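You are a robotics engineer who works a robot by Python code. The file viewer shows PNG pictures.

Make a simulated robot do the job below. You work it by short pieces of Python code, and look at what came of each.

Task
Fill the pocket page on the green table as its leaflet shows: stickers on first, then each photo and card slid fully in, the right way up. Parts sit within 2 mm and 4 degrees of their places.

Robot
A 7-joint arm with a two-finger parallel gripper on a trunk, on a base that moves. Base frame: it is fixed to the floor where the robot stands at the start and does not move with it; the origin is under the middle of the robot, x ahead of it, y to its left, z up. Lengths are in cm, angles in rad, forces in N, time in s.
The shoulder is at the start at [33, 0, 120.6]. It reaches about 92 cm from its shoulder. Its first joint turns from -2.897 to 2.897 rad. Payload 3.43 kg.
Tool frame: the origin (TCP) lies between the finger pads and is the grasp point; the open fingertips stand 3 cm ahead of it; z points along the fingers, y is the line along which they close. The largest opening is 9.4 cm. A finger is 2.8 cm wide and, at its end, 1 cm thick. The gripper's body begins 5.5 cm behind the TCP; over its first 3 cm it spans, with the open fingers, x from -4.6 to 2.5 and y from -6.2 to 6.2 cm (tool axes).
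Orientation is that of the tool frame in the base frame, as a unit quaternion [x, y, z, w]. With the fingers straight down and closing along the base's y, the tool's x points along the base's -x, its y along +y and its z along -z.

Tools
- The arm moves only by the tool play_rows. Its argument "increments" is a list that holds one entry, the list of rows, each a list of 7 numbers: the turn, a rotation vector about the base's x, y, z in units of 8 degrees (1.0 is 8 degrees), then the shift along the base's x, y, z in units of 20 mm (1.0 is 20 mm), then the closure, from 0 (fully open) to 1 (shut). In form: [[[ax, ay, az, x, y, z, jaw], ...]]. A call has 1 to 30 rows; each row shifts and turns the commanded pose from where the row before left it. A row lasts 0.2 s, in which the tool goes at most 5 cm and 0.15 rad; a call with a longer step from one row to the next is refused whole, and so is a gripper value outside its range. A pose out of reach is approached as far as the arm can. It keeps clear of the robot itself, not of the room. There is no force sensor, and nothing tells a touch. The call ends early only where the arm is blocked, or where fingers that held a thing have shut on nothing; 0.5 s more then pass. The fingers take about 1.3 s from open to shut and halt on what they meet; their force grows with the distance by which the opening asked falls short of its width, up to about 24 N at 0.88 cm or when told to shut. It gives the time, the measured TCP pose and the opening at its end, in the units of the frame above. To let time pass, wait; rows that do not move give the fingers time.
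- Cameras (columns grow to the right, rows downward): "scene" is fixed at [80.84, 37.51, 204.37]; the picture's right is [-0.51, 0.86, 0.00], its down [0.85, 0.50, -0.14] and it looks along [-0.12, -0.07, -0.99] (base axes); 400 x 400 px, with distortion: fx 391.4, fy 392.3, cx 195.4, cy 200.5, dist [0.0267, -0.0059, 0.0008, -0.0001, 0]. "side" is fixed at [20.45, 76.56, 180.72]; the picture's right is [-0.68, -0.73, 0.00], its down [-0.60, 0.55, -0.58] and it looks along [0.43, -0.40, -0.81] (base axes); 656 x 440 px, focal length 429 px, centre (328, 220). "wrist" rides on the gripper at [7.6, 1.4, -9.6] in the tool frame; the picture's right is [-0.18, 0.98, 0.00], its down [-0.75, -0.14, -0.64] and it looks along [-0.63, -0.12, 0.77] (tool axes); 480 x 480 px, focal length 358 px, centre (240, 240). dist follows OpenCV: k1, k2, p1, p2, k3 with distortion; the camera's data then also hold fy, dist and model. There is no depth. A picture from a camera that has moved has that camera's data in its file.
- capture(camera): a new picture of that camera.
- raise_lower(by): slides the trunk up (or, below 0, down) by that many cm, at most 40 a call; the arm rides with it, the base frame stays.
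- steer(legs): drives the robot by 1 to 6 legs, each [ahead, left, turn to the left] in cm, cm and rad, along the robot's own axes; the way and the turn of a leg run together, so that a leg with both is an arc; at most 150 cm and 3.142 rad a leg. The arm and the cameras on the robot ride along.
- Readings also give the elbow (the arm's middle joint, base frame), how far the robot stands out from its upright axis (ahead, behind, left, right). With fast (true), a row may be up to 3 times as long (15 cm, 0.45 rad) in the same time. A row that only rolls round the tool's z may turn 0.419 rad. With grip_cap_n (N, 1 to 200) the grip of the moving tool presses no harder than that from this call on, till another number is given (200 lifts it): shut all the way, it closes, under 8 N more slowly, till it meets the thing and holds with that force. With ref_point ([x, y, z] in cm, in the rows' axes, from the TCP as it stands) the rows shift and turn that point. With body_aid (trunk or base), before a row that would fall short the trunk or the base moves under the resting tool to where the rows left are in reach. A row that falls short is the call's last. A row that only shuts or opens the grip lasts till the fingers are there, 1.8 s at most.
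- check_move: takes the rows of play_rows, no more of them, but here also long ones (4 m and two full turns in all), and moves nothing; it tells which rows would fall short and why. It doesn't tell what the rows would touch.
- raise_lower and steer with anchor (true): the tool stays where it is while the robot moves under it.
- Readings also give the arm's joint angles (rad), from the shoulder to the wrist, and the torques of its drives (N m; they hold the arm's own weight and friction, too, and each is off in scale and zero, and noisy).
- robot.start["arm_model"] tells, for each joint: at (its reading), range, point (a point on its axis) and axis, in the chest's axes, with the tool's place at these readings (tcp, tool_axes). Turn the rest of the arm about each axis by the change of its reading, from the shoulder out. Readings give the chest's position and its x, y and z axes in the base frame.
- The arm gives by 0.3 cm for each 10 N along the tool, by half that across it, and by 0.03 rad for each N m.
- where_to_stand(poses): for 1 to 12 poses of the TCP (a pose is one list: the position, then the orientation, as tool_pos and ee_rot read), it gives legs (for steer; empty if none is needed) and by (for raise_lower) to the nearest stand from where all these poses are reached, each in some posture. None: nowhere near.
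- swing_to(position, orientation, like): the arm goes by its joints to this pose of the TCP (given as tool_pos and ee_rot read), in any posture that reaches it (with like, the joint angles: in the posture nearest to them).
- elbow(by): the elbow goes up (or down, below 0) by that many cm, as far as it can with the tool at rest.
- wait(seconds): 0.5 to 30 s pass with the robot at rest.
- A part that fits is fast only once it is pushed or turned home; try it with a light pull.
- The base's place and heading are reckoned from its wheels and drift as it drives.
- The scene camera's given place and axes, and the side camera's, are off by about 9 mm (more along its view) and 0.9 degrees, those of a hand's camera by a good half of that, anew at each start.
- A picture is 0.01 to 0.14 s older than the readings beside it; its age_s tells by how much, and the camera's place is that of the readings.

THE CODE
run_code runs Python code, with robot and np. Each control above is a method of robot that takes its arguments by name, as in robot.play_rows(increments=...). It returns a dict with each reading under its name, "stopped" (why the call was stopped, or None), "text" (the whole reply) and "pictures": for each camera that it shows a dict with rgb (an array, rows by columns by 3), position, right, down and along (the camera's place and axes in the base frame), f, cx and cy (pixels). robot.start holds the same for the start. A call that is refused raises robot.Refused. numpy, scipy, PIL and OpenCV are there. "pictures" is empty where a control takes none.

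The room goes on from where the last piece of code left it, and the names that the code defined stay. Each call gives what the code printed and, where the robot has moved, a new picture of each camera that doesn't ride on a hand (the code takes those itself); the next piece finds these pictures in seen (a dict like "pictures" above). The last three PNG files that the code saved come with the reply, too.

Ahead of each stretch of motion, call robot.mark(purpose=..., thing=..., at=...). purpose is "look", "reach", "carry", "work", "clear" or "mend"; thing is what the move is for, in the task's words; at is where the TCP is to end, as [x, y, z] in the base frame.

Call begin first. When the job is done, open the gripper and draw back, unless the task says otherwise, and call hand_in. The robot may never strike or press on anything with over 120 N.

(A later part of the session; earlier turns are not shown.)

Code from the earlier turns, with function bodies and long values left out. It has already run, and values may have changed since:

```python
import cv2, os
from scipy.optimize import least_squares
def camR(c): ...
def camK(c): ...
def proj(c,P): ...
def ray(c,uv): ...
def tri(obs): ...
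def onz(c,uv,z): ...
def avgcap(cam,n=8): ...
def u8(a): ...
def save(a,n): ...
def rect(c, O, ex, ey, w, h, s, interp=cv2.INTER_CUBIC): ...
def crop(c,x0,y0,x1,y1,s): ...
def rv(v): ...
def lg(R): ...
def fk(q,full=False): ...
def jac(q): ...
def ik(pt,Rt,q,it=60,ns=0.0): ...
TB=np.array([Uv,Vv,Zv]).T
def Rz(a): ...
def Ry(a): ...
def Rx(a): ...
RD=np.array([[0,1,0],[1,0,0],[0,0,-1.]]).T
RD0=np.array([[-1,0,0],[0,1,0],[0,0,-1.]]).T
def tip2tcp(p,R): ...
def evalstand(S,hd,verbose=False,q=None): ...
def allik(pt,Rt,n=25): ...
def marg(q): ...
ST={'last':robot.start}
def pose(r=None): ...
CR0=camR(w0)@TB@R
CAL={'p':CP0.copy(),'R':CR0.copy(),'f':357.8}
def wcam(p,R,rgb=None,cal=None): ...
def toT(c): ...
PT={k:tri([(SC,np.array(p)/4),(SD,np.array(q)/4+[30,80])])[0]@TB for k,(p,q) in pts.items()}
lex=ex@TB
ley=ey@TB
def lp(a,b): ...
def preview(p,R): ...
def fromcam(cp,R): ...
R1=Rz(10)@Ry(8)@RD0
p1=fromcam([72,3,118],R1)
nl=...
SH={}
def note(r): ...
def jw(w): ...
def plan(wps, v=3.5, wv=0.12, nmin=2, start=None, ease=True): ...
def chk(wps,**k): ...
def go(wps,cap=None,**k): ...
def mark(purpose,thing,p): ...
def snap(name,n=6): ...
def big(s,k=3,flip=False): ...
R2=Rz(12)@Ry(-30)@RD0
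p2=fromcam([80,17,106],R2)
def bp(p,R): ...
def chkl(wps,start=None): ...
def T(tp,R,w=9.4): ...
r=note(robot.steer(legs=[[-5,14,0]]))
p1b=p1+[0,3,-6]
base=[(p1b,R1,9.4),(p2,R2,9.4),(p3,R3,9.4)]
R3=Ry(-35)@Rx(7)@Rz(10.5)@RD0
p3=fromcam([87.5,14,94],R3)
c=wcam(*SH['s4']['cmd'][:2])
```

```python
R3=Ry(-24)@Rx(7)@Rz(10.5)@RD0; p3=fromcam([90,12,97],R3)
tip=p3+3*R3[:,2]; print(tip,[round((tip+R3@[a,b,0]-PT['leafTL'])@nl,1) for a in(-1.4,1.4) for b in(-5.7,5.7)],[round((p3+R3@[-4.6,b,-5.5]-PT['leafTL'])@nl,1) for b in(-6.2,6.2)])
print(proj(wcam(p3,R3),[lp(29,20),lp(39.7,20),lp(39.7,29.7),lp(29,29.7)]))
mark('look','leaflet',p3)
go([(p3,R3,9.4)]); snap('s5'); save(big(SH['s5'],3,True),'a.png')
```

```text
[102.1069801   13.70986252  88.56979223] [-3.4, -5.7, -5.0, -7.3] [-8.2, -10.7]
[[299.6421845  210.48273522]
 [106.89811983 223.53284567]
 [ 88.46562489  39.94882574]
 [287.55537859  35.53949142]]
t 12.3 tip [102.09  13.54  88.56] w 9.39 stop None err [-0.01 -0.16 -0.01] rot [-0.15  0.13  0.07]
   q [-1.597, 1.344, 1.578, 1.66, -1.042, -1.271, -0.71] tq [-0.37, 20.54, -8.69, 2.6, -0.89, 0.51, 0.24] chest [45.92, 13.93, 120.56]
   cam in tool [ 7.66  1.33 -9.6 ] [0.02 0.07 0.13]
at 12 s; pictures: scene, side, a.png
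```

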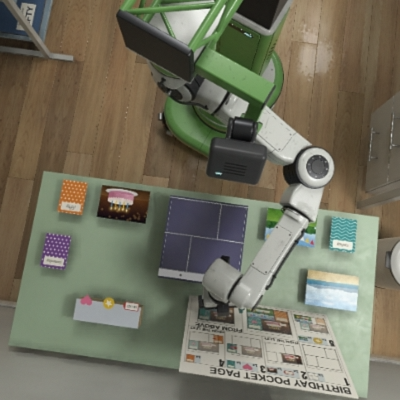

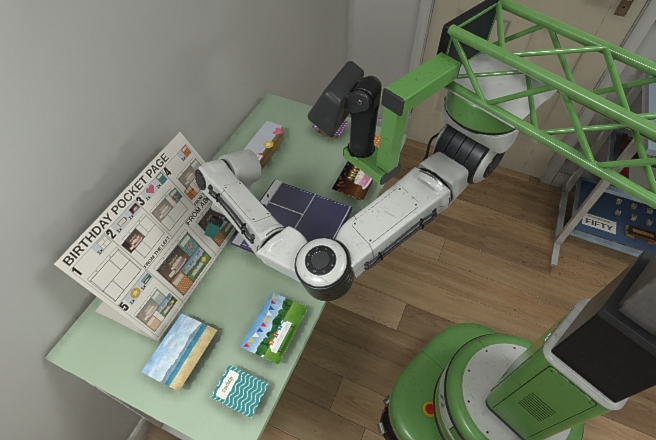

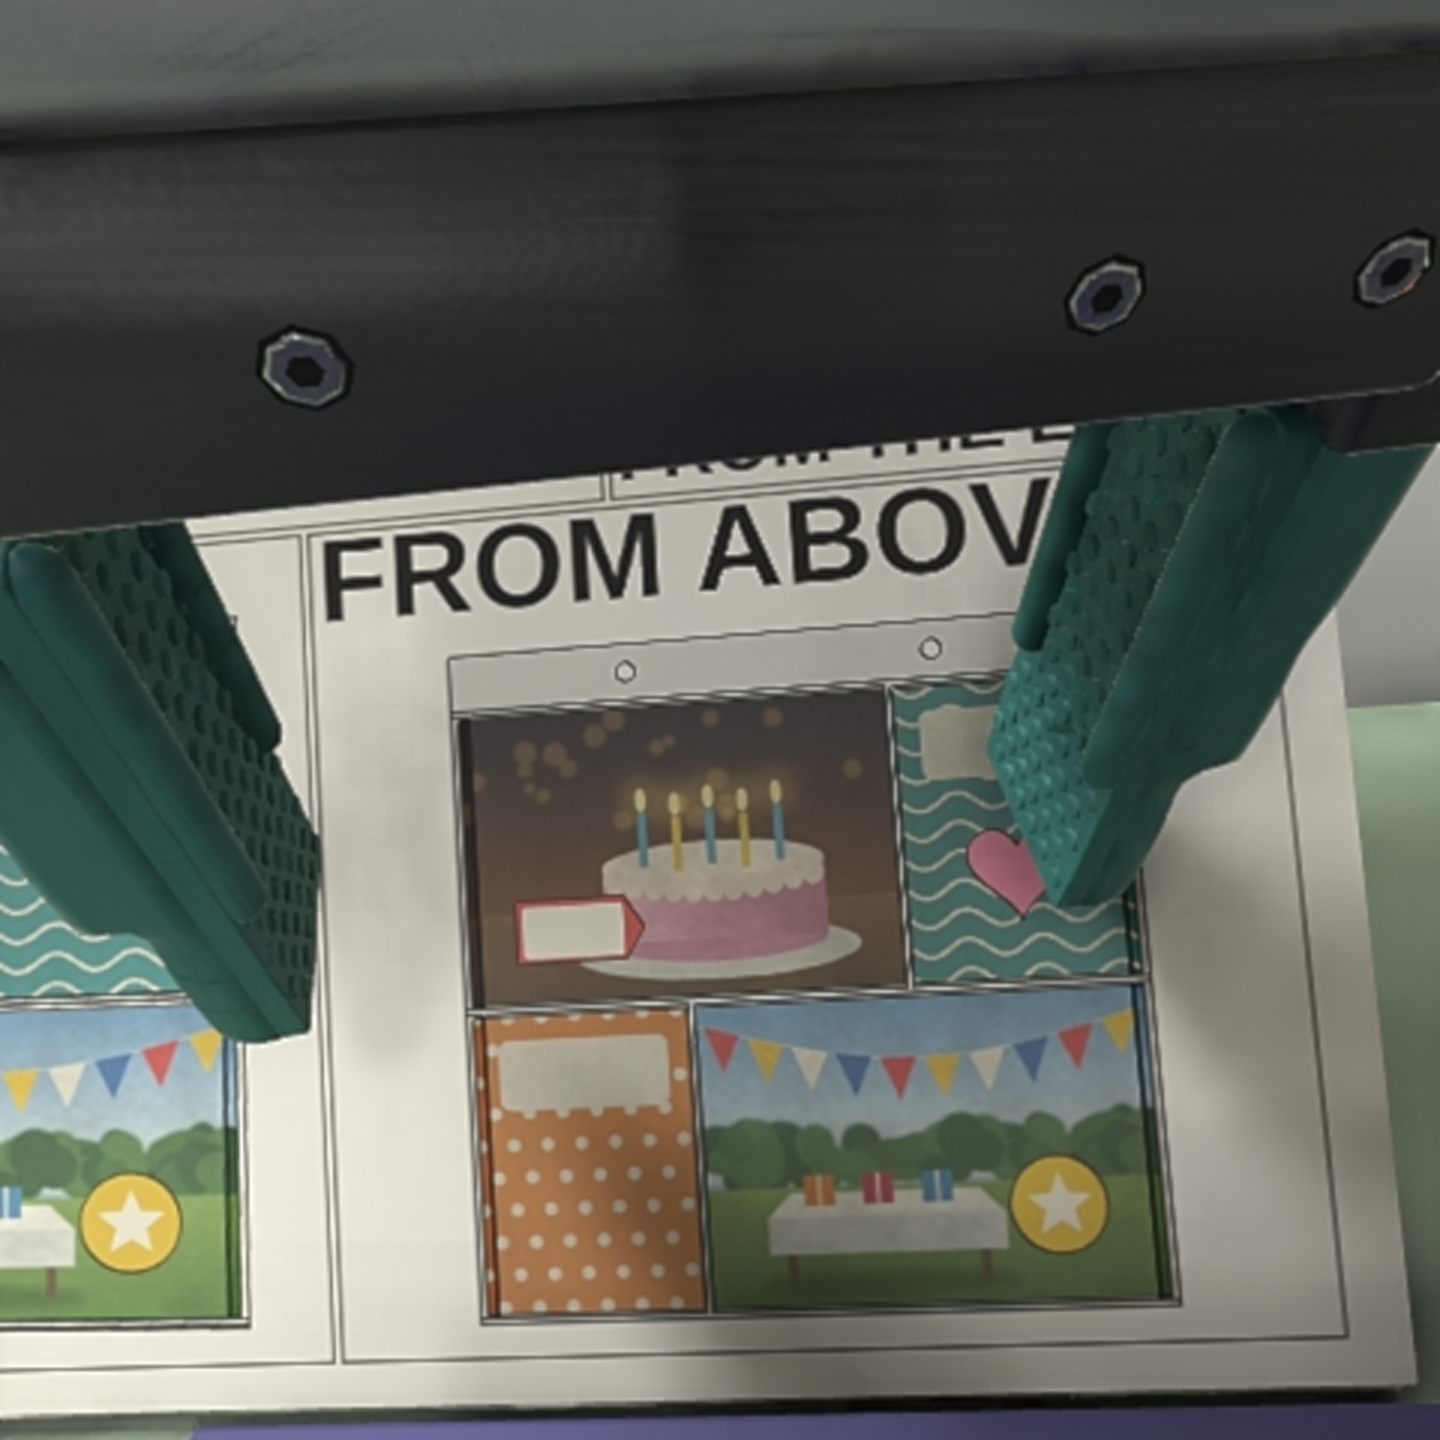

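```python
from scipy.ndimage import map_coordinates
def unflip(p,k=3): return 480-np.array(p,float)/k
def samp(img,uv,order=3):
    uv=np.asarray(uv,float)
    if img.ndim==2: return map_coordinates(img,[uv[...,1]-.5,uv[...,0]-.5],order=order,mode='nearest')
    return np.stack([samp(img[...,i],uv,order) for i in range(img.shape[2])],-1)
def fitplane(s,obs,x0):
    # obs: list of (uv, fn(params)->(X,Y)) plane points
    c=wcam(*s['cmd'][:2]); R0=np.array([lex,ley,np.cross(lex,ley)]).T; U,_,Vt=np.linalg.svd(R0); R0=U@Vt
    def f(x):
        R=rv(x[:3])@R0
        return np.concatenate([proj(c,x[3:6]+R@np.r_[g(x[6:]),0])-uv for uv,g in obs])
    o=least_squares(f,np.r_[0,0,0,lp(29,19),x0]); return o,rv(o.x[:3])@R0,c
Wl=10.7
obs=[(unflip((447,659)),lambda a:(0,0)),(unflip((482,1324)),lambda a:(0,a[0])),(unflip((1181,1305)),lambda a:(Wl,a[0])),
(unflip((625,672)),lambda a:(Wl/2-a[1],a[2])),(unflip((930.5,648)),lambda a:(Wl/2+a[1],a[2])),
(unflip((308,534)),lambda a:(a[3],a[4])),(unflip((342,1363)),lambda a:(a[3],a[5])),(unflip((1348,1336)),lambda a:(a[6],a[5]))]
o,RL,c5=fitplane(SH['s5'],obs,[10.7,2.7,.5,-2,-2,11,13]); print(o.x,o.fun.round(2))
k=Wl/24.0
LF=rect(dict(c5,rgb=SH['s5']['rgb']),o.x[3:6]-k*(RL[:,0]+RL[:,1]),RL[:,0]*k,RL[:,1]*k,26,26.5,50)
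save(LF,'a.png')
LF4=rect(wcam(*SH['s4']['cmd'][:2],rgb=SH['s4']['rgb']),o.x[3:6]-k*(RL[:,0]+RL[:,1]),RL[:,0]*k,RL[:,1]*k,26,26.5,50)
save(LF4,'b.png')
```

```text
[  0.01148323   0.00981276   0.00848355 105.9684954   17.99152015  90.77006088  10.54960795   2.44130654   0.43182523  -2.28318762  -2.2774837   11.07166117  13.0441132 ] [-0.26  0.01  0.2  -0.19 -0.04  0.18  0.06  0.1   0.04 -0.1   0.15 -0.01 -0.14  0.12 -0.   -0.1 ]
at 12 s; pictures: a.png, b.png
```

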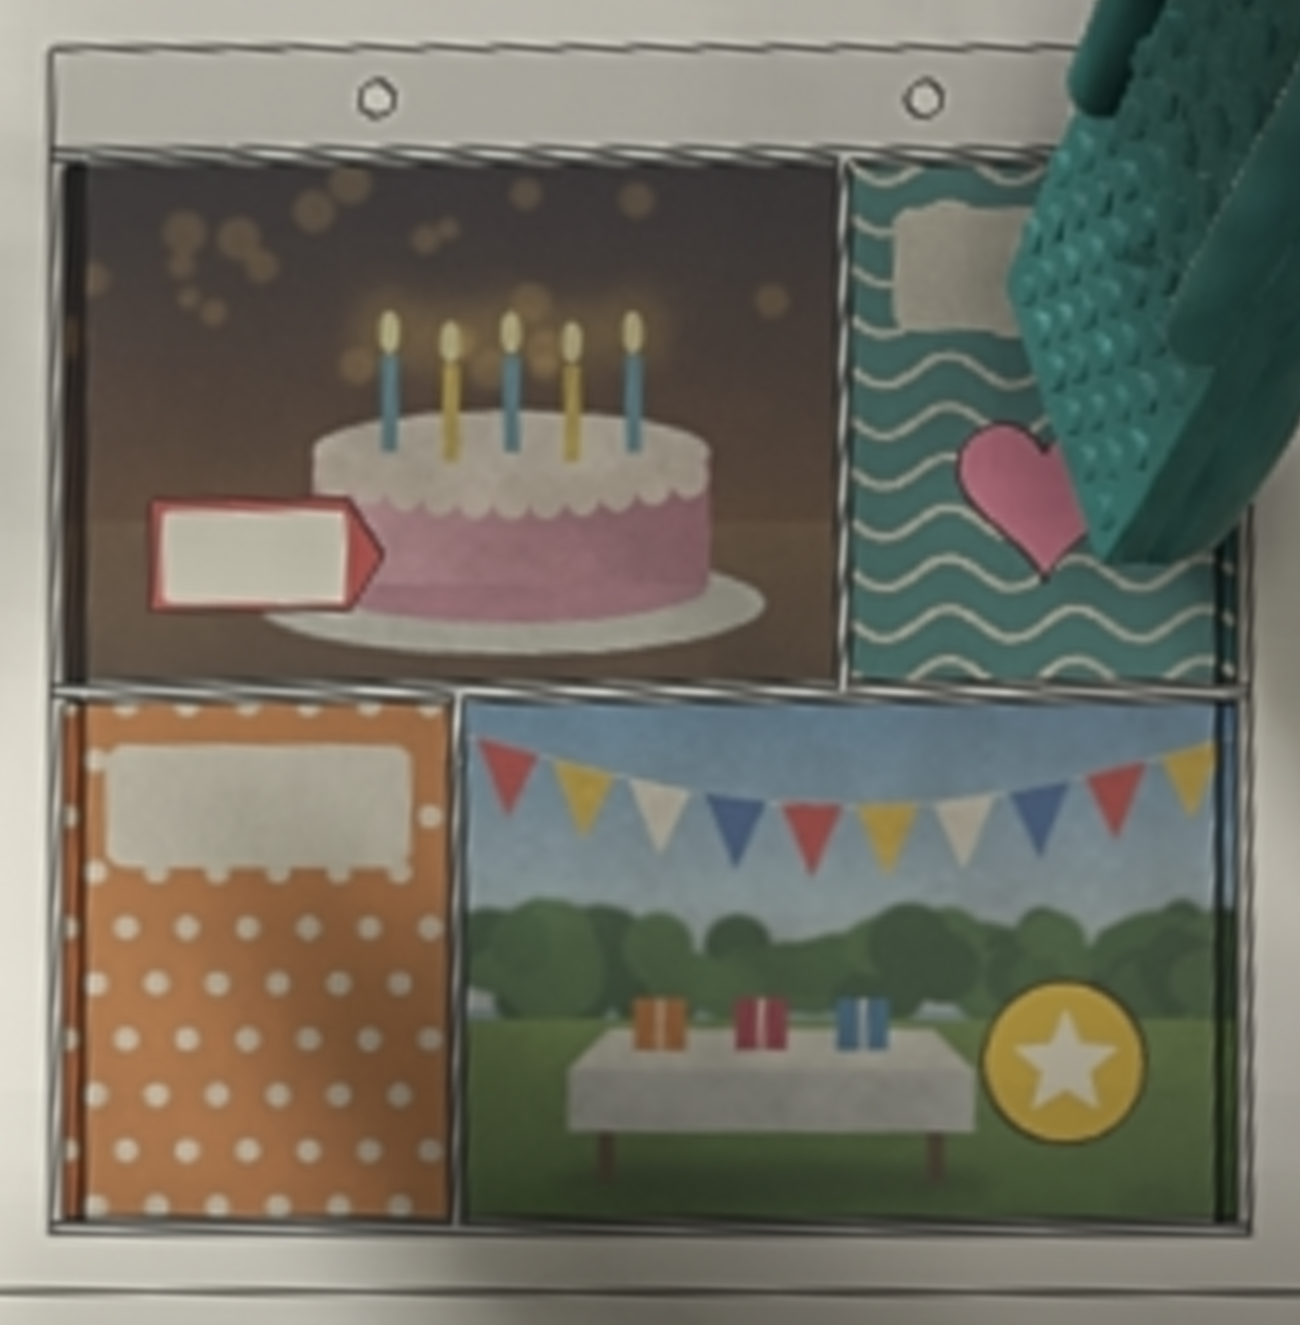

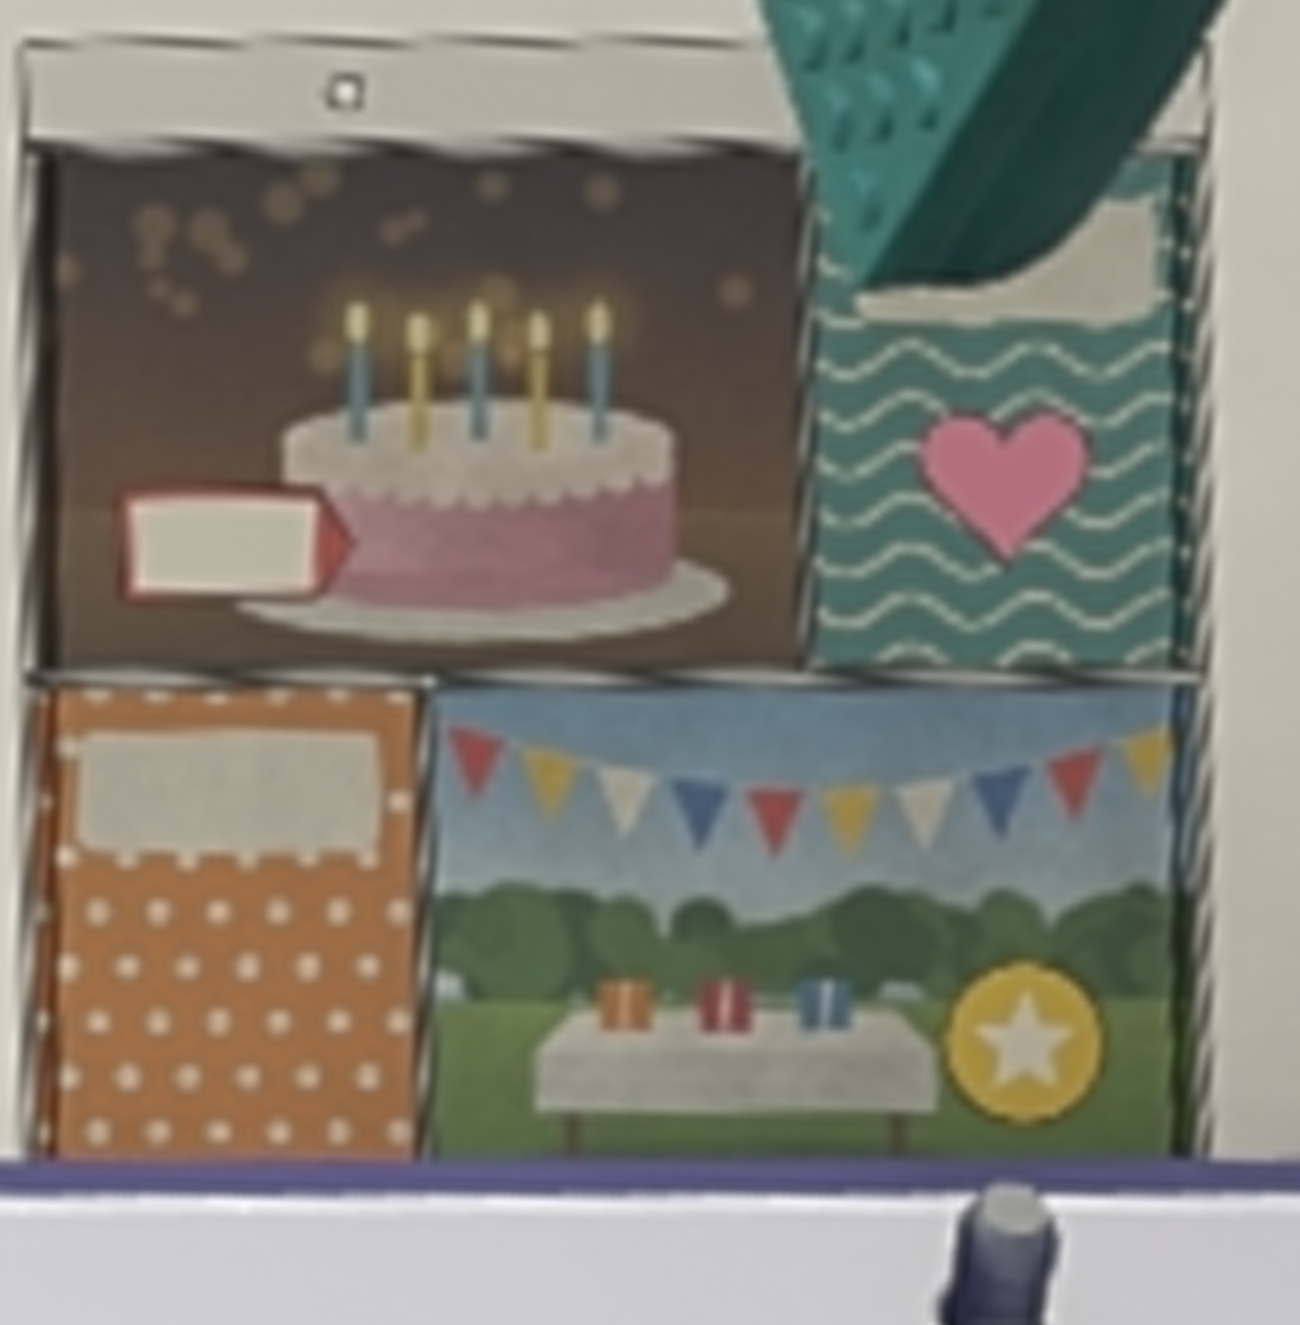

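```python
mark('reach','label sticker',tip2tcp([107,-13.2,83.2],RD))
Ra=Rz(-55)@Ry(-8)@RD0
chk([T([103,-6,97],Ra),T([107,-13.2,90],RD,7)])
go([T([103,-6,97],Ra)]); snap('s6')
go([T([107,-13.2,90],RD,7)]); snap('s7')
save(big(SH['s6'],2,True),'a.png');save(big(SH['s7'],3,True),'b.png')
```

```text
20 rows: every row is in reach
t 15.3 tip [102.97  -5.94  97.15] w 9.39 stop None err [-0.02  0.07  0.15] rot [-0.14  0.11  0.02]
   q [-1.171, 1.435, 1.414, 1.436, -1.461, -1.574, 0.318] tq [-0.48, 21.92, -8.83, 2.43, -1.23, 0.33, 0.13] chest [45.91, 13.94, 120.52]
   cam in tool [ 7.46  1.25 -9.56] [-0.02 -0.04  0.13]
t 17.6 tip [107.08 -13.22  89.91] w 6.90 stop None err [ 0.09 -0.02 -0.09] rot [0.03 0.16 0.15]
   q [-0.862, 1.414, 1.52, 1.103, -1.41, -1.546, 0.937] tq [0.06, 24.34, -7.37, 2.23, -1.11, 0.16, 0.15] chest [45.93, 13.93, 120.5]
   cam in tool [ 7.5   1.35 -9.79] [-0.05 -0.03  0.17]
at 18 s; pictures: scene, side, a.png, b.png
```

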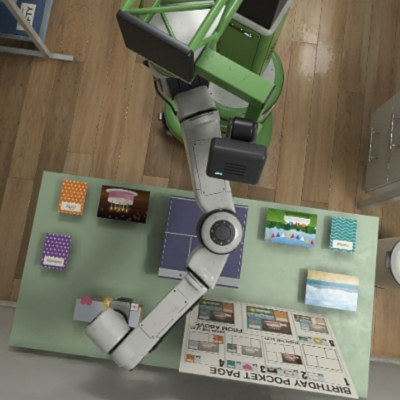

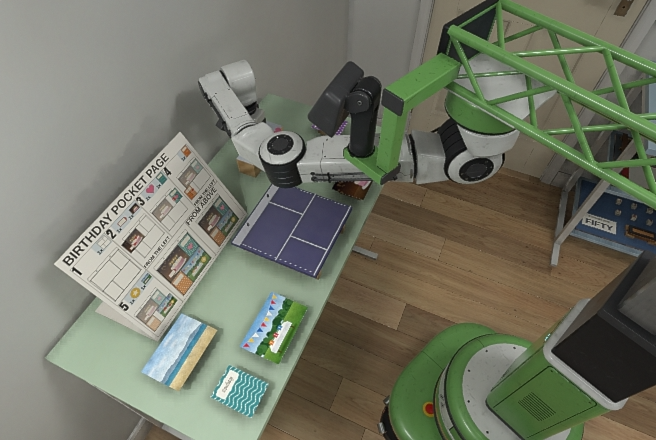

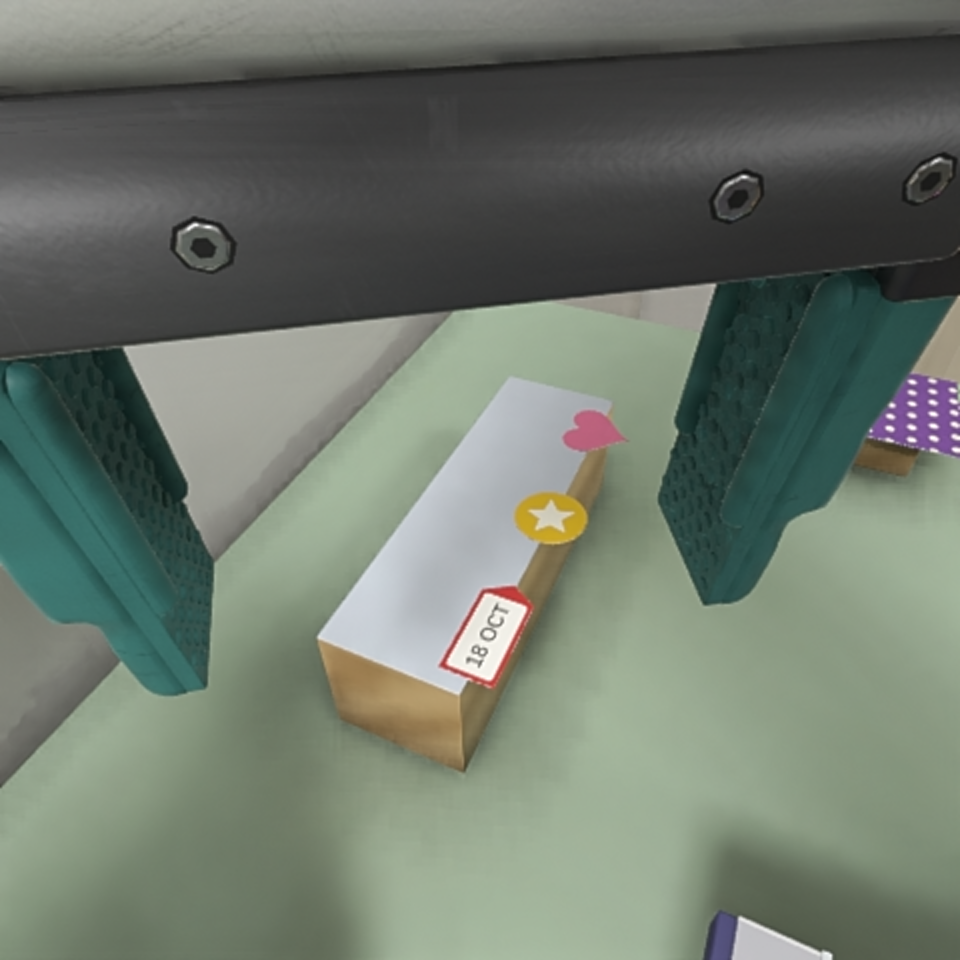

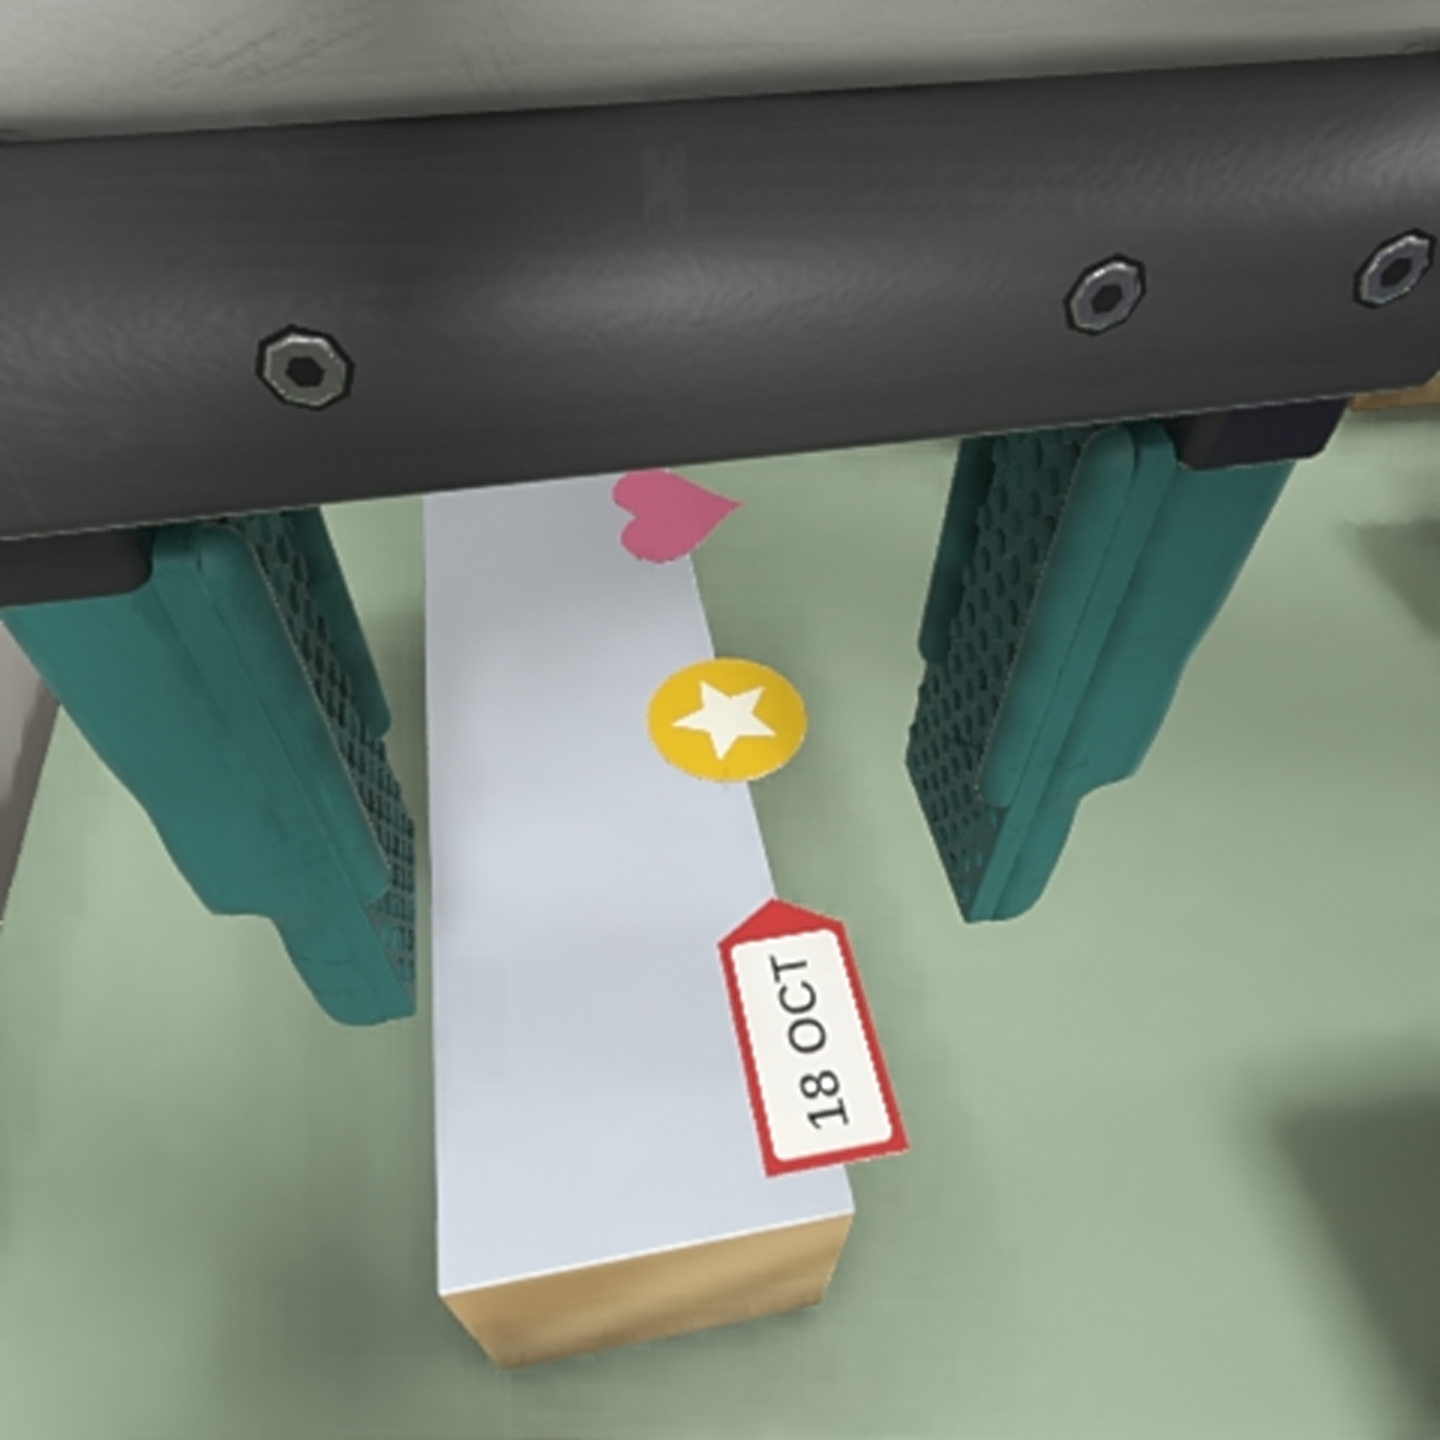

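```python
def fcrop(n,x0,y0,x1,y1,s,k=3,near=False):
    a=SH[n]['rgb'][::-1,::-1]
    return cv2.resize(np.ascontiguousarray(a[y0//k:y1//k,x0//k:x1//k]),None,fx=s,fy=s,interpolation=cv2.INTER_NEAREST if near else cv2.INTER_CUBIC)
save(fcrop('s7',690,1050,960,1260,12),'a.png')
save(fcrop('s6',420,480,620,720,9,2),'b.png')
```

```text
at 18 s; pictures: a.png, b.png
```

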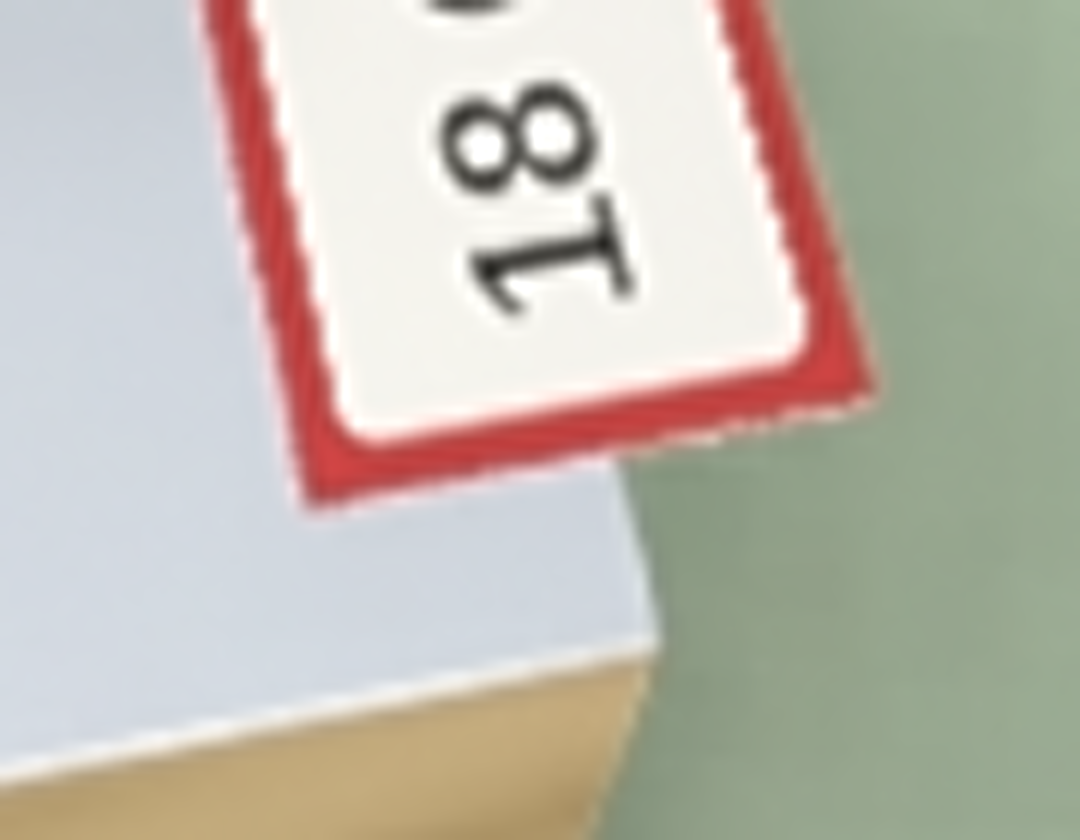

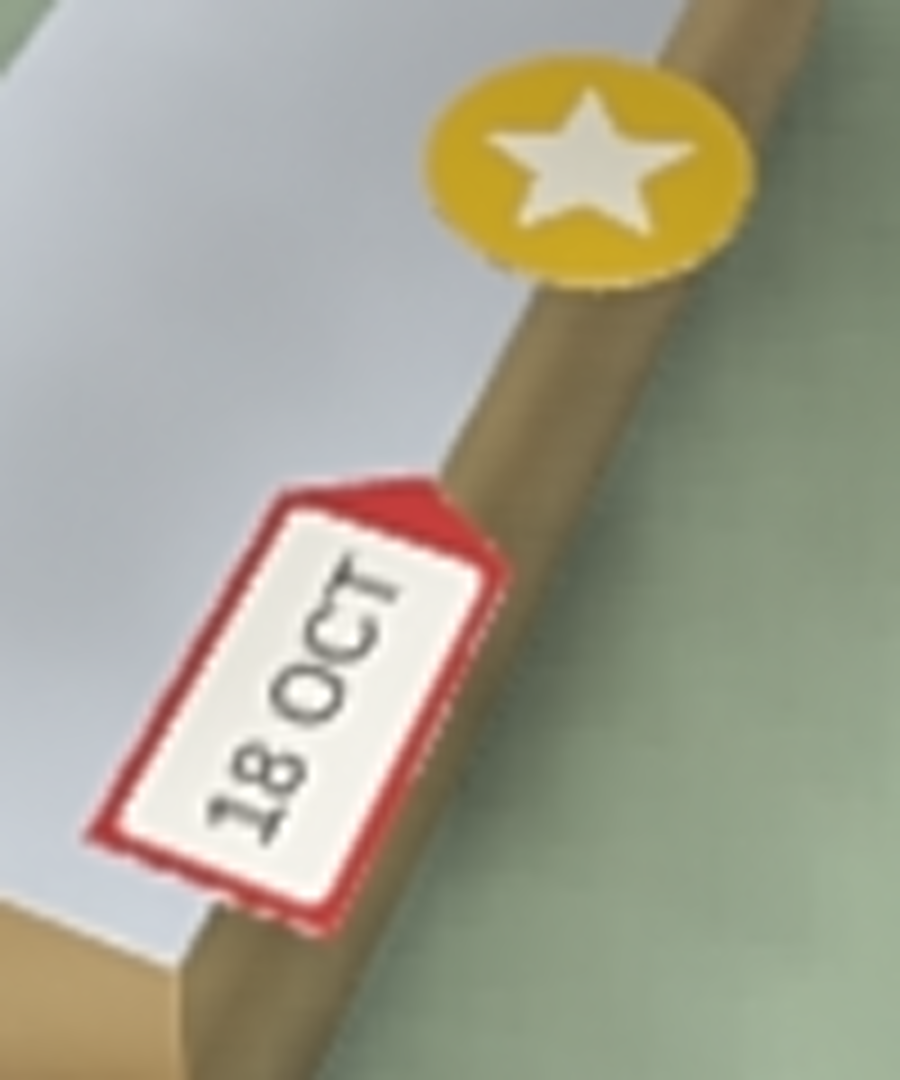

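```python
def edgepts(img,a,b,half=3,t0=0.08,t1=0.92,wv=None):
    a=np.array(a,float);b=np.array(b,float);L=np.linalg.norm(b-a);d=(b-a)/L;n=np.array([-d[1],d[0]])
    ts=np.linspace(t0,t1,max(8,int(L*(t1-t0)))); s=np.arange(-half,half+.01,0.1)
    uv=a+ts[:,None,None]*(b-a)+s[None,:,None]*n
    v=samp(img,uv,1); g=np.gradient(v,axis=1)
    # project on the colour step across the edge
    st=(v[:,-8:].mean(1)-v[:,:8].mean(1)) if wv is None else np.tile(wv,(len(ts),1))
    st=st/np.maximum(np.linalg.norm(st,axis=1,keepdims=True),1e-6)
    m=np.einsum('ijk,ik->ij',g,st); m=np.abs(m) if wv is not None else np.maximum(m,0)
    from scipy.ndimage import gaussian_filter1d
    ms=gaussian_filter1d(m,6,axis=1); k=ms.argmax(1)
    w=m*(np.abs(s[None]-s[k][:,None])<1.6); off=(w*s).sum(1)/np.maximum(w.sum(1),1e-9)
    return a+ts[:,None]*(b-a)+off[:,None]*n
def fitline(P):
    keep=np.ones(len(P),bool)
    for i in range(4):
        c=P[keep].mean(0); d=np.linalg.svd(P[keep]-c)[2][0]; n=np.array([-d[1],d[0]]); r=(P-c)@n
        keep=np.abs(r)<max(0.3,2.5*np.median(np.abs(r))*1.48)
    return np.r_[n,-n@c]
def edge(img,a,b,**k): return fitline(edgepts(img,a,b,**k))
def isect(l,m): x=np.cross(l,m); return x[:2]/x[2]
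def polyref(img,P,closed=True,**k):
    P=[np.array(p,float) for p in P]; n=len(P)
    Ls=[edge(img,P[i],P[(i+1)%n],**k) for i in range(n if closed else n-1)]
    return np.array([isect(Ls[i-1],Ls[i]) for i in (range(n) if closed else range(1,n-1))])
OB=[]  # (shot, name, uv)
def addpoly(sn,names,P,k=3,closed=True,**kw):
    P=[unflip(p,k) for p in P]; Q=polyref(SH[sn]['rgb'],P,closed,**kw)
    P0=np.array(P if closed else P[1:-1]); print(sn,names,np.abs(Q-P0).max(1).round(1))
    for n,q in zip(names,Q):
        if n: OB.append((sn,n,q))
addpoly('s7',['labFL','labFR','labT','labNR','labNL'],[(767,1178),(718,943),(772,899),(842,922),(910,1149)],half=2.2)
addpoly('s6',['labFL','labFR','labT','labNR','labNL'],[(438,666),(482,590),(516,585),(534,606),(494,688)],k=2,half=1.8)
addpoly('s7',['blkFL','blkNL'],[(430,900),(440,1294),(854,1210),(844,1168)],closed=False)
addpoly('s6',['blkFL','blkFR'],[(459,694),(317,636),(510,377),(612,402)],k=2,closed=False)
addpoly('s2',['cakeFL','cakeFR','cakeNR','cakeNL'],[(315,554),(635,556),(666,782),(288,783)],k=2)
addpoly('s1',['cakeFR','cakeNR'],[(0,839),(195,735),(259,893),(160,958)],k=2,closed=False)
addpoly('s3',['cakeFL'],[(1438,1008),(1357,1007),(1438,1264)],closed=False)
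addpoly('s1',['orFL','orFR','orNR','orNL'],[(267,692),(375,633),(457,764),(340,840)],k=2)
addpoly('s2',['orFR','orNR','orNL'],[(775,556),(885,557),(961,779),(777,781),(740,610)],k=2,closed=False)
for n,s in SH.items():
    r=s['r']; p,R=fk(np.array(r['joint angles'])); C=np.array(r['chest axes']).T
    pf=(np.array([45.9,13.92,120.55])+C@p)@TB; Rf=TB.T@C@R
    print(n,(pf-s['cmd'][0]).round(2),(s['p']-s['cmd'][0]).round(2),(s['given']['position']-s['cmd'][1]@[7.62,1.29,-9.65]-s['cmd'][0]).round(2),np.degrees(lg(Rf@s['cmd'][1].T)).round(2),np.degrees(lg(s['R']@s['cmd'][1].T)).round(2))
save(np.vstack([np.hstack([fcrop('s4',180,780,420,1080,7),fcrop('s4',930,690,1170,990,7)]),np.hstack([fcrop('s7',270,780,510,1080,7),fcrop('s7',840,690,1080,990,7)])]),'a.png')
```

```text
s7 ['labFL', 'labFR', 'labT', 'labNR', 'labNL'] [0.3 0.2 0.2 0.5 0.5]
s6 ['labFL', 'labFR', 'labT', 'labNR', 'labNL'] [0.3 0.3 1.  1.2 1. ]
s7 ['blkFL', 'blkNL'] [0.9 1. ]
s6 ['blkFL', 'blkFR'] [1.1 0.4]
s2 ['cakeFL', 'cakeFR', 'cakeNR', 'cakeNL'] [0.5 0.4 0.3 0.6]
s1 ['cakeFR', 'cakeNR'] [0.6 0.8]
s3 ['cakeFL'] [0.3]
s1 ['orFL', 'orFR', 'orNR', 'orNL'] [0.9 0.1 0.1 0.4]
s2 ['orFR', 'orNR', 'orNL'] [0.5 1.1 0.7]
s0 [ 0.57 14.92  0.09] [0. 0. 0.] [-0.04  0.04  0.02] [-0.01 -0.07  0.  ] [0. 0. 0.]
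s1 [-0.03 -0.08 -0.06] [0. 0. 0.] [-0.06 -0.01 -0.17] [-0.13 -0.01  0.02] [0. 0. 0.]
s2 [-0.04 -0.07 -0.24] [ 0.03 -0.17 -0.1 ] [-0.14 -0.17 -0.04] [0.07 0.11 0.07] [0.09 0.23 0.01]
s3 [-0.02 -0.04  0.04] [-0.06 -0.13 -0.2 ] [-0.05 -0.16 -0.21] [ 0.02  0.06 -0.06] [-0.06  0.01 -0.12]
s4 [-0.05 -0.16 -0.03] [-0.04 -0.24 -0.1 ] [-0.04 -0.18 -0.02] [-0.26  0.26 -0.23] [-0.28  0.17 -0.23]
s5 [-0.04 -0.   -0.03] [-0.01 -0.16 -0.01] [-0.02 -0.12 -0.04] [-0.13  0.16  0.06] [-0.15  0.13  0.07]
s6 [-0.01  0.1   0.04] [-0.02  0.07  0.15] [ 0.06 -0.08  0.07] [-0.15  0.12  0.11] [-0.14  0.11  0.02]
s7 [-0.04 -0.02  0.03] [ 0.09 -0.02 -0.09] [ 0.16 -0.15  0.05] [-0.06  0.11  0.09] [0.03 0.16 0.15]
at 18 s; pictures: a.png
```

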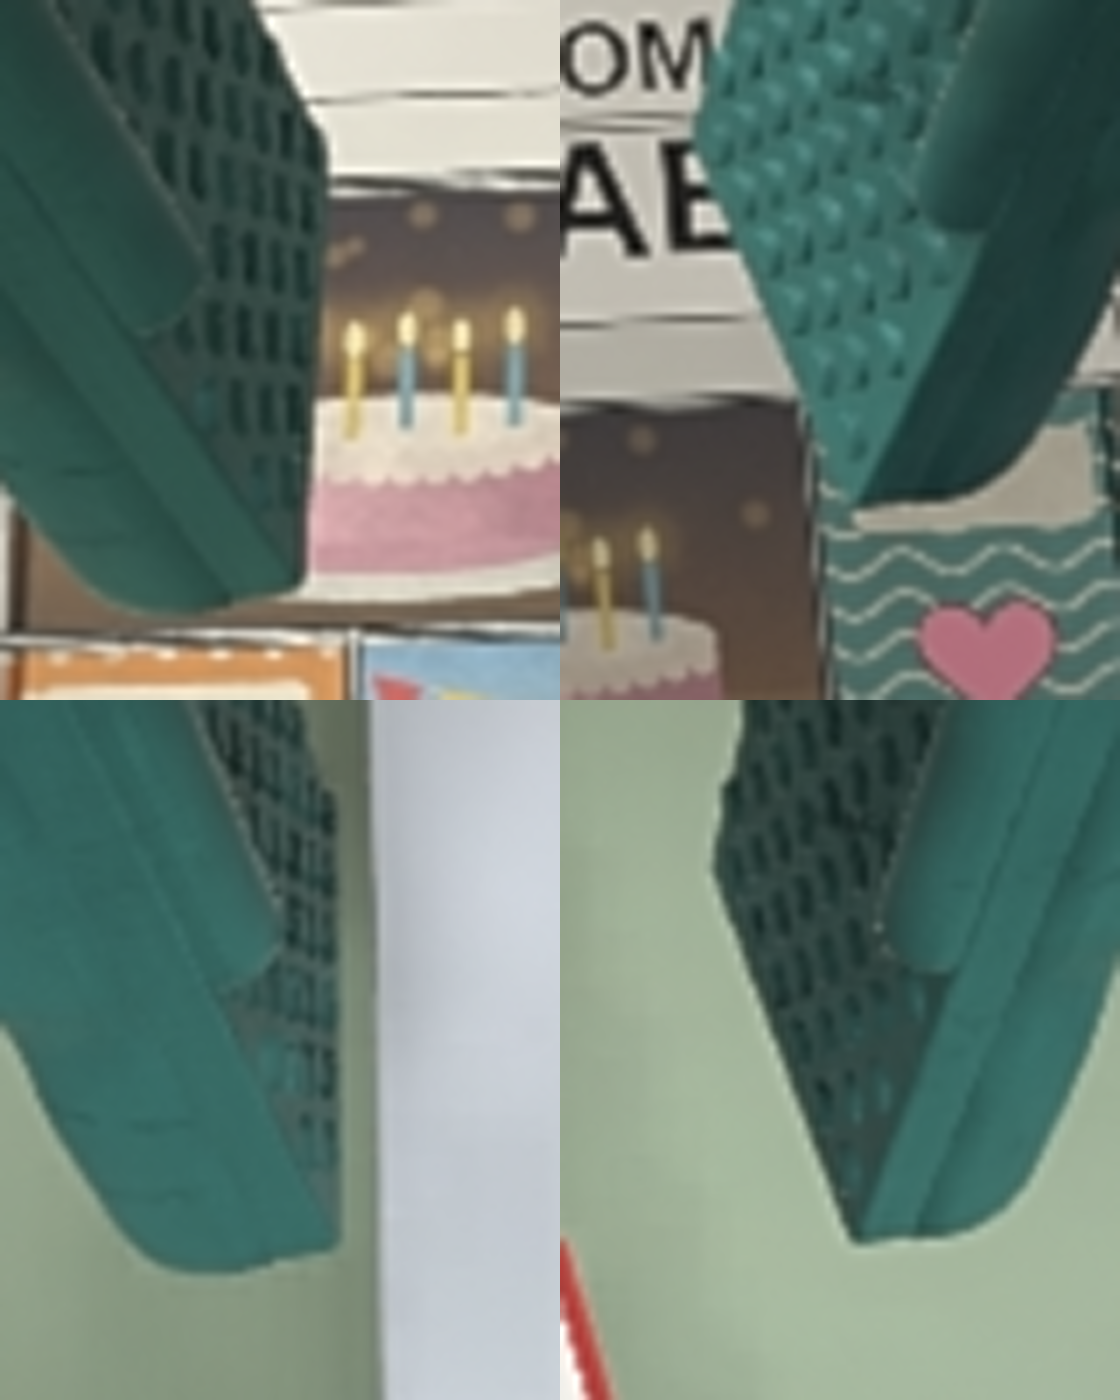

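```python
def addpt(sn,n,p,k=3): OB.append((sn,n,unflip(p,k)))
for sn,n,p,k in [('s3','sBL',(29,1401),3),('s3','sBR',(1286,1384),3),('s3','sMR',(1161,876),3),('s3','sTL',(270,532),3),('s3','pinL',(495,492),3),
 ('s4','pinL',(1143,1239),3),('s4','sTL',(771,1345),3),('s6','sTR',(827,952),2),('s2','sBR',(87,720),2),
 ('s4','lf1',(768,839),3),('s5','lf1',(447,659),3),('s4','lf2',(875.5,849),3),('s5','lf2',(625,672),3),('s4','lf3',(1142,1175),3),('s5','lf3',(1060,1203),3),
 ('s4','lf4',(567,1186),3),('s5','lf4',(130,1223),3),('s4','lf5',(681,762),3),('s5','lf5',(308,534),3),('s4','lf6',(703,1274),3),('s5','lf6',(342,1363),3),
 ('s7','star',(726,718),3),('s6','star',(551.3,517),2),('s7','heartT',(742,504),3),('s6','heartT',(630,441),2),('s6','blkNL',(459.5,695),2),
 ('s7','blkNLb',(819,1302),3),('s6','blkNLb',(464,772),2),('s7','blkFLb',(504,1370),3),('s6','blkFLb',(341,718),2)]: addpt(sn,n,p,k)
FO=[(9.39,1,1,(103.6,343.6)),(9.39,1,-1,(107.0,281.4)),(9.39,-1,1,(351.9,302.1)),(9.39,-1,-1,(329,250)),
    (6.90,1,1,(138.6,338.0)),(6.90,1,-1,(138.1,275)),(6.90,-1,1,(322.3,308.0)),(6.90,-1,-1,(301.7,254.3))]
CH=np.array([45.9,13.92,120.55])
def prior(s):
    if 'prior' in s: return s['prior']
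    r=s['r']; p,R=fk(np.array(r['joint angles'])); C=np.array(r['chest axes']).T
    ch=CH if np.linalg.norm(CH-r['chest position'])<0.35 else np.array(r['chest position'])
    pf=(ch+C@p)@TB+[0,-.07,0]; Rf=TB.T@C@R
    Rm=rv(0.5*lg(Rf@s['R'].T))@s['R']
    s['prior']=((pf+s['p']+s['given']['position']-Rm@[7.62,1.33,-9.65])/3,Rm); return s['prior']
def rectpts(pre,x,W,H):
    R=Rz(x[3]); return {pre+k:np.array(x[:3])+R@[a*H/2,b*W/2,0] for k,a,b in(('FL',1,1),('FR',1,-1),('NR',-1,-1),('NL',-1,1))}
def m_lab(x):
    R=Rz(x[3]);W,H,t=x[4:7]
    return {k:np.array(x[:3])+R@[a,b,0] for k,a,b in(('labFL',H/2,W/2),('labNL',-H/2,W/2),('labFR',H/2,-W/2+t),('labNR',-H/2,-W/2+t),('labT',0,-W/2))}
def m_seam(x):
    R=Rz(x[3]);W,H=x[4:6]
    return {'s'+a+b:np.array(x[:3])+R@[i*H,j*W/2,0] for a,i in(('T',1),('M',0),('B',-1)) for b,j in(('L',1),('R',-1))}
def m_blk(x):
    d=rectpts('blk',x,x[4],x[5]); d['blkNLb']=d['blkNL']-[0,0,x[6]]; d['blkFLb']=d['blkFL']-[0,0,x[6]]; return d
MOD={'cake':(lambda x:rectpts('cake',x,x[4],x[5]),[76.5,-21,81,0,15.2,10.2]),'or':(lambda x:rectpts('or',x,x[4],x[5]),[76.5,-37,81,0,7.6,10.2]),
'lab':(m_lab,[107,-13,83,0,4.6,2.2,.7]),'seam':(m_seam,[83,5.6,85.3,0,23.8,10.6]),'blk':(m_blk,[110,-20,83,0,20,6.5,6])}
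def BA(shots,sp=0.08,sr=0.1,spx=0.4,verbose=True):
    obs=[o for o in OB if o[0] in shots]
    known=set(); [known.update(f(np.array(x,float))) for f,x in MOD.values()]
    free=sorted({n for _,n,_ in obs}-known); fp={}
    for n in free:
        oo=[(wcam(*prior(SH[s])),uv) for s,m,uv in obs if m==n]
        if len(oo)>1: fp[n]=tri(oo)[0]
    obs=[o for o in obs if o[1] in known or o[1] in fp]
    x0=np.concatenate([np.zeros(6),[1.3,0,0],np.zeros(6*len(shots))]+[x for f,x in MOD.values()]+list(fp.values())).astype(float)
    def un(x):
        cal={'p':np.array([7.62,1.33,-9.65])+x[:3],'R':CR0@rv(x[3:6]).T,'f':357.8}; i=9; PS={}
        for s in shots:
            p,R=prior(SH[s]); PS[s]=(p+x[i:i+3],rv(x[i+3:i+6])@R); i+=6
        P={};M={}
        for k,(f,xx) in MOD.items(): M[k]=x[i:i+len(xx)]; P.update(f(M[k])); i+=len(xx)
        for n in fp: P[n]=x[i:i+3]; i+=3
        return cal,PS,P,M
    def res(x):
        cal,PS,P,M=un(x); r=[]
        for s in shots:
            oo=[o for o in obs if o[0]==s]
            if oo: r.append(((proj(wcam(*PS[s],cal=cal),[P[o[1]] for o in oo])-[o[2] for o in oo])/spx).ravel())
        c=wcam(np.zeros(3),np.eye(3),cal=cal)
        r.append(((proj(c,[[sx*x[6],sy*(w/2+x[7]),3+x[8]] for w,sy,sx,_ in FO])-[480-np.array(f[3]) for f in FO])/0.6).ravel())
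        r+= [x[:3]/0.35,np.degrees(x[3:6])/0.4,[x[7]/0.1,x[8]/0.05]]
        e=x[9:9+6*len(shots)].reshape(-1,6); r+=[e[:,:3].ravel()/sp,np.degrees(e[:,3:]).ravel()/sr]
        r.append((x-x0)*1e-3)
        return np.concatenate(r)
    o=least_squares(res,x0,loss='soft_l1',f_scale=2,x_scale='jac'); cal,PS,P,M=un(o.x)
    if verbose:
        sd_=np.sqrt(np.diag(np.linalg.pinv(o.jac.T@o.jac)))
        print('cam',cal['p'].round(2),sd_[:3].round(2),np.degrees(o.x[3:6]).round(2),np.degrees(sd_[3:6]).round(2),'fing',o.x[6:9].round(3))
        for i,s in enumerate(shots):
            oo=[q for q in obs if q[0]==s]
            e=proj(wcam(*PS[s],cal=cal),[P[q[1]] for q in oo])-[q[2] for q in oo]
            print(s,o.x[9+6*i:12+6*i].round(2),np.degrees(o.x[12+6*i:15+6*i]).round(2),'rms %.2f'%e.std(),[(q[1],x.round(1)) for q,x in zip(oo,e) if np.abs(x).max()>0.9])
        for k in M: print(k,M[k].round(2))
        print({n:P[n].round(2) for n in fp})
        c=wcam(np.zeros(3),np.eye(3),cal=cal);x=o.x
        print((proj(c,[[sx*x[6],sy*(w/2+x[7]),3+x[8]] for w,sy,sx,_ in FO])-[480-np.array(f[3]) for f in FO]).round(1).tolist())
    return cal,PS,P,M,o.x[6:9]
cal,PS,P,M,FG=BA(['s1','s2','s3','s4','s5','s6','s7'])
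```

```text
cam [ 7.57  1.01 -9.43] [0.06 0.03 0.08] [0.47 0.28 0.05] [0.11 0.12 0.1 ] fing [ 1.36   0.077 -0.01 ]
s1 [-0.    0.03  0.03] [ 0.03 -0.01 -0.03] rms 0.25 []
s2 [ 0.02 -0.04  0.02] [-0.03 -0.05  0.05] rms 0.13 []
s3 [ 0.03 -0.05 -0.02] [-0.02 -0.02 -0.  ] rms 0.35 [('pinL', array([-0.,  1.]))]
s4 [-0.04  0.02 -0.03] [ 0.04  0.01 -0.04] rms 0.13 []
s5 [ 0.01  0.05 -0.01] [ 0.01 -0.   -0.01] rms 0.04 []
s6 [-0.02 -0.    0.02] [ 0.04 -0.02 -0.01] rms 0.43 [('labNR', array([-0.7, -1.6]))]
s7 [-0.01 -0.01 -0.01] [ 0.04 -0.01  0.01] rms 0.30 []
cake [ 75.56 -20.29  83.51   0.33  15.18  10.1 ]
or [ 75.67 -36.32  83.37   0.38   7.63  10.14]
lab [105.2  -12.77  85.86   0.57   4.59   2.19   0.68]
seam [82.49  5.7  87.62  0.22 23.71 10.59]
blk [108.15 -19.28  85.8    0.35  19.07   5.96   5.89]
{'heartT': array([103.55, -26.21,  85.56]), 'lf1': array([105.62,  17.44,  90.48]), 'lf2': array([105.52,  14.62,  90.07]), 'lf3': array([101.54,   8.56,  82.63]), 'lf4': array([101.44,  23.12,  82.94]), 'lf5': array([106.76,  19.67,  92.38]), 'lf6': array([100.31,  19.69,  81.05]), 'pinL': array([94.34, 11.17, 88.26]), 'star': array([105.23, -19.39,  85.76])}
[[0.1, -0.1], [-0.3, -0.1], [-0.1, -0.5], [0.2, 0.5], [0.1, 0.1], [-0.1, -2.0], [0.3, 0.4], [-0.1, 0.9]]
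at 18 s; pictures: none, as the robot has not moved
```

```python
CAL.update(cal)
RDt=Rz(0.35)@RD
mark('reach','label sticker',tip2tcp([105.2,-12.55,85.8],RDt))
go([T([105.2,-12.5,86.5],RDt,3.3)],v=2); snap('s8'); save(big(SH['s8'],3,True),'a.png')
print((480-proj(wcam(*prior(SH['s8'])),[P[k] for k in['labFL','labFR','labT','labNR','labNL','blkNL','blkFL','star']]))*3)
```

```text
t 18.8 tip [105.14 -12.57  86.51] w 3.31 stop None err [-0.05 -0.06  0.01] rot [-0.06  0.1   0.31]
   q [-0.909, 1.356, 1.546, 1.176, -1.365, -1.513, 0.899] tq [0.17, 22.86, -7.86, 2.43, -1.09, 0.18, 0.17] chest [45.93, 13.93, 120.5]
   cam in tool [ 7.43  1.6  -9.69] [0.05 0.17 0.24]
[[ 627.28043689 1063.56379878]
 [ 593.56654232  811.63451181]
 [ 660.06112764  765.25038657]
 [ 738.80407785  790.73656501]
 [ 797.77403979 1033.88399465]
 [ 728.17986203 1104.6884843 ]
 [ 223.36219608 1194.14467662]
 [ 626.50880637  580.15664177]]
at 19 s; pictures: scene, side, a.png
```

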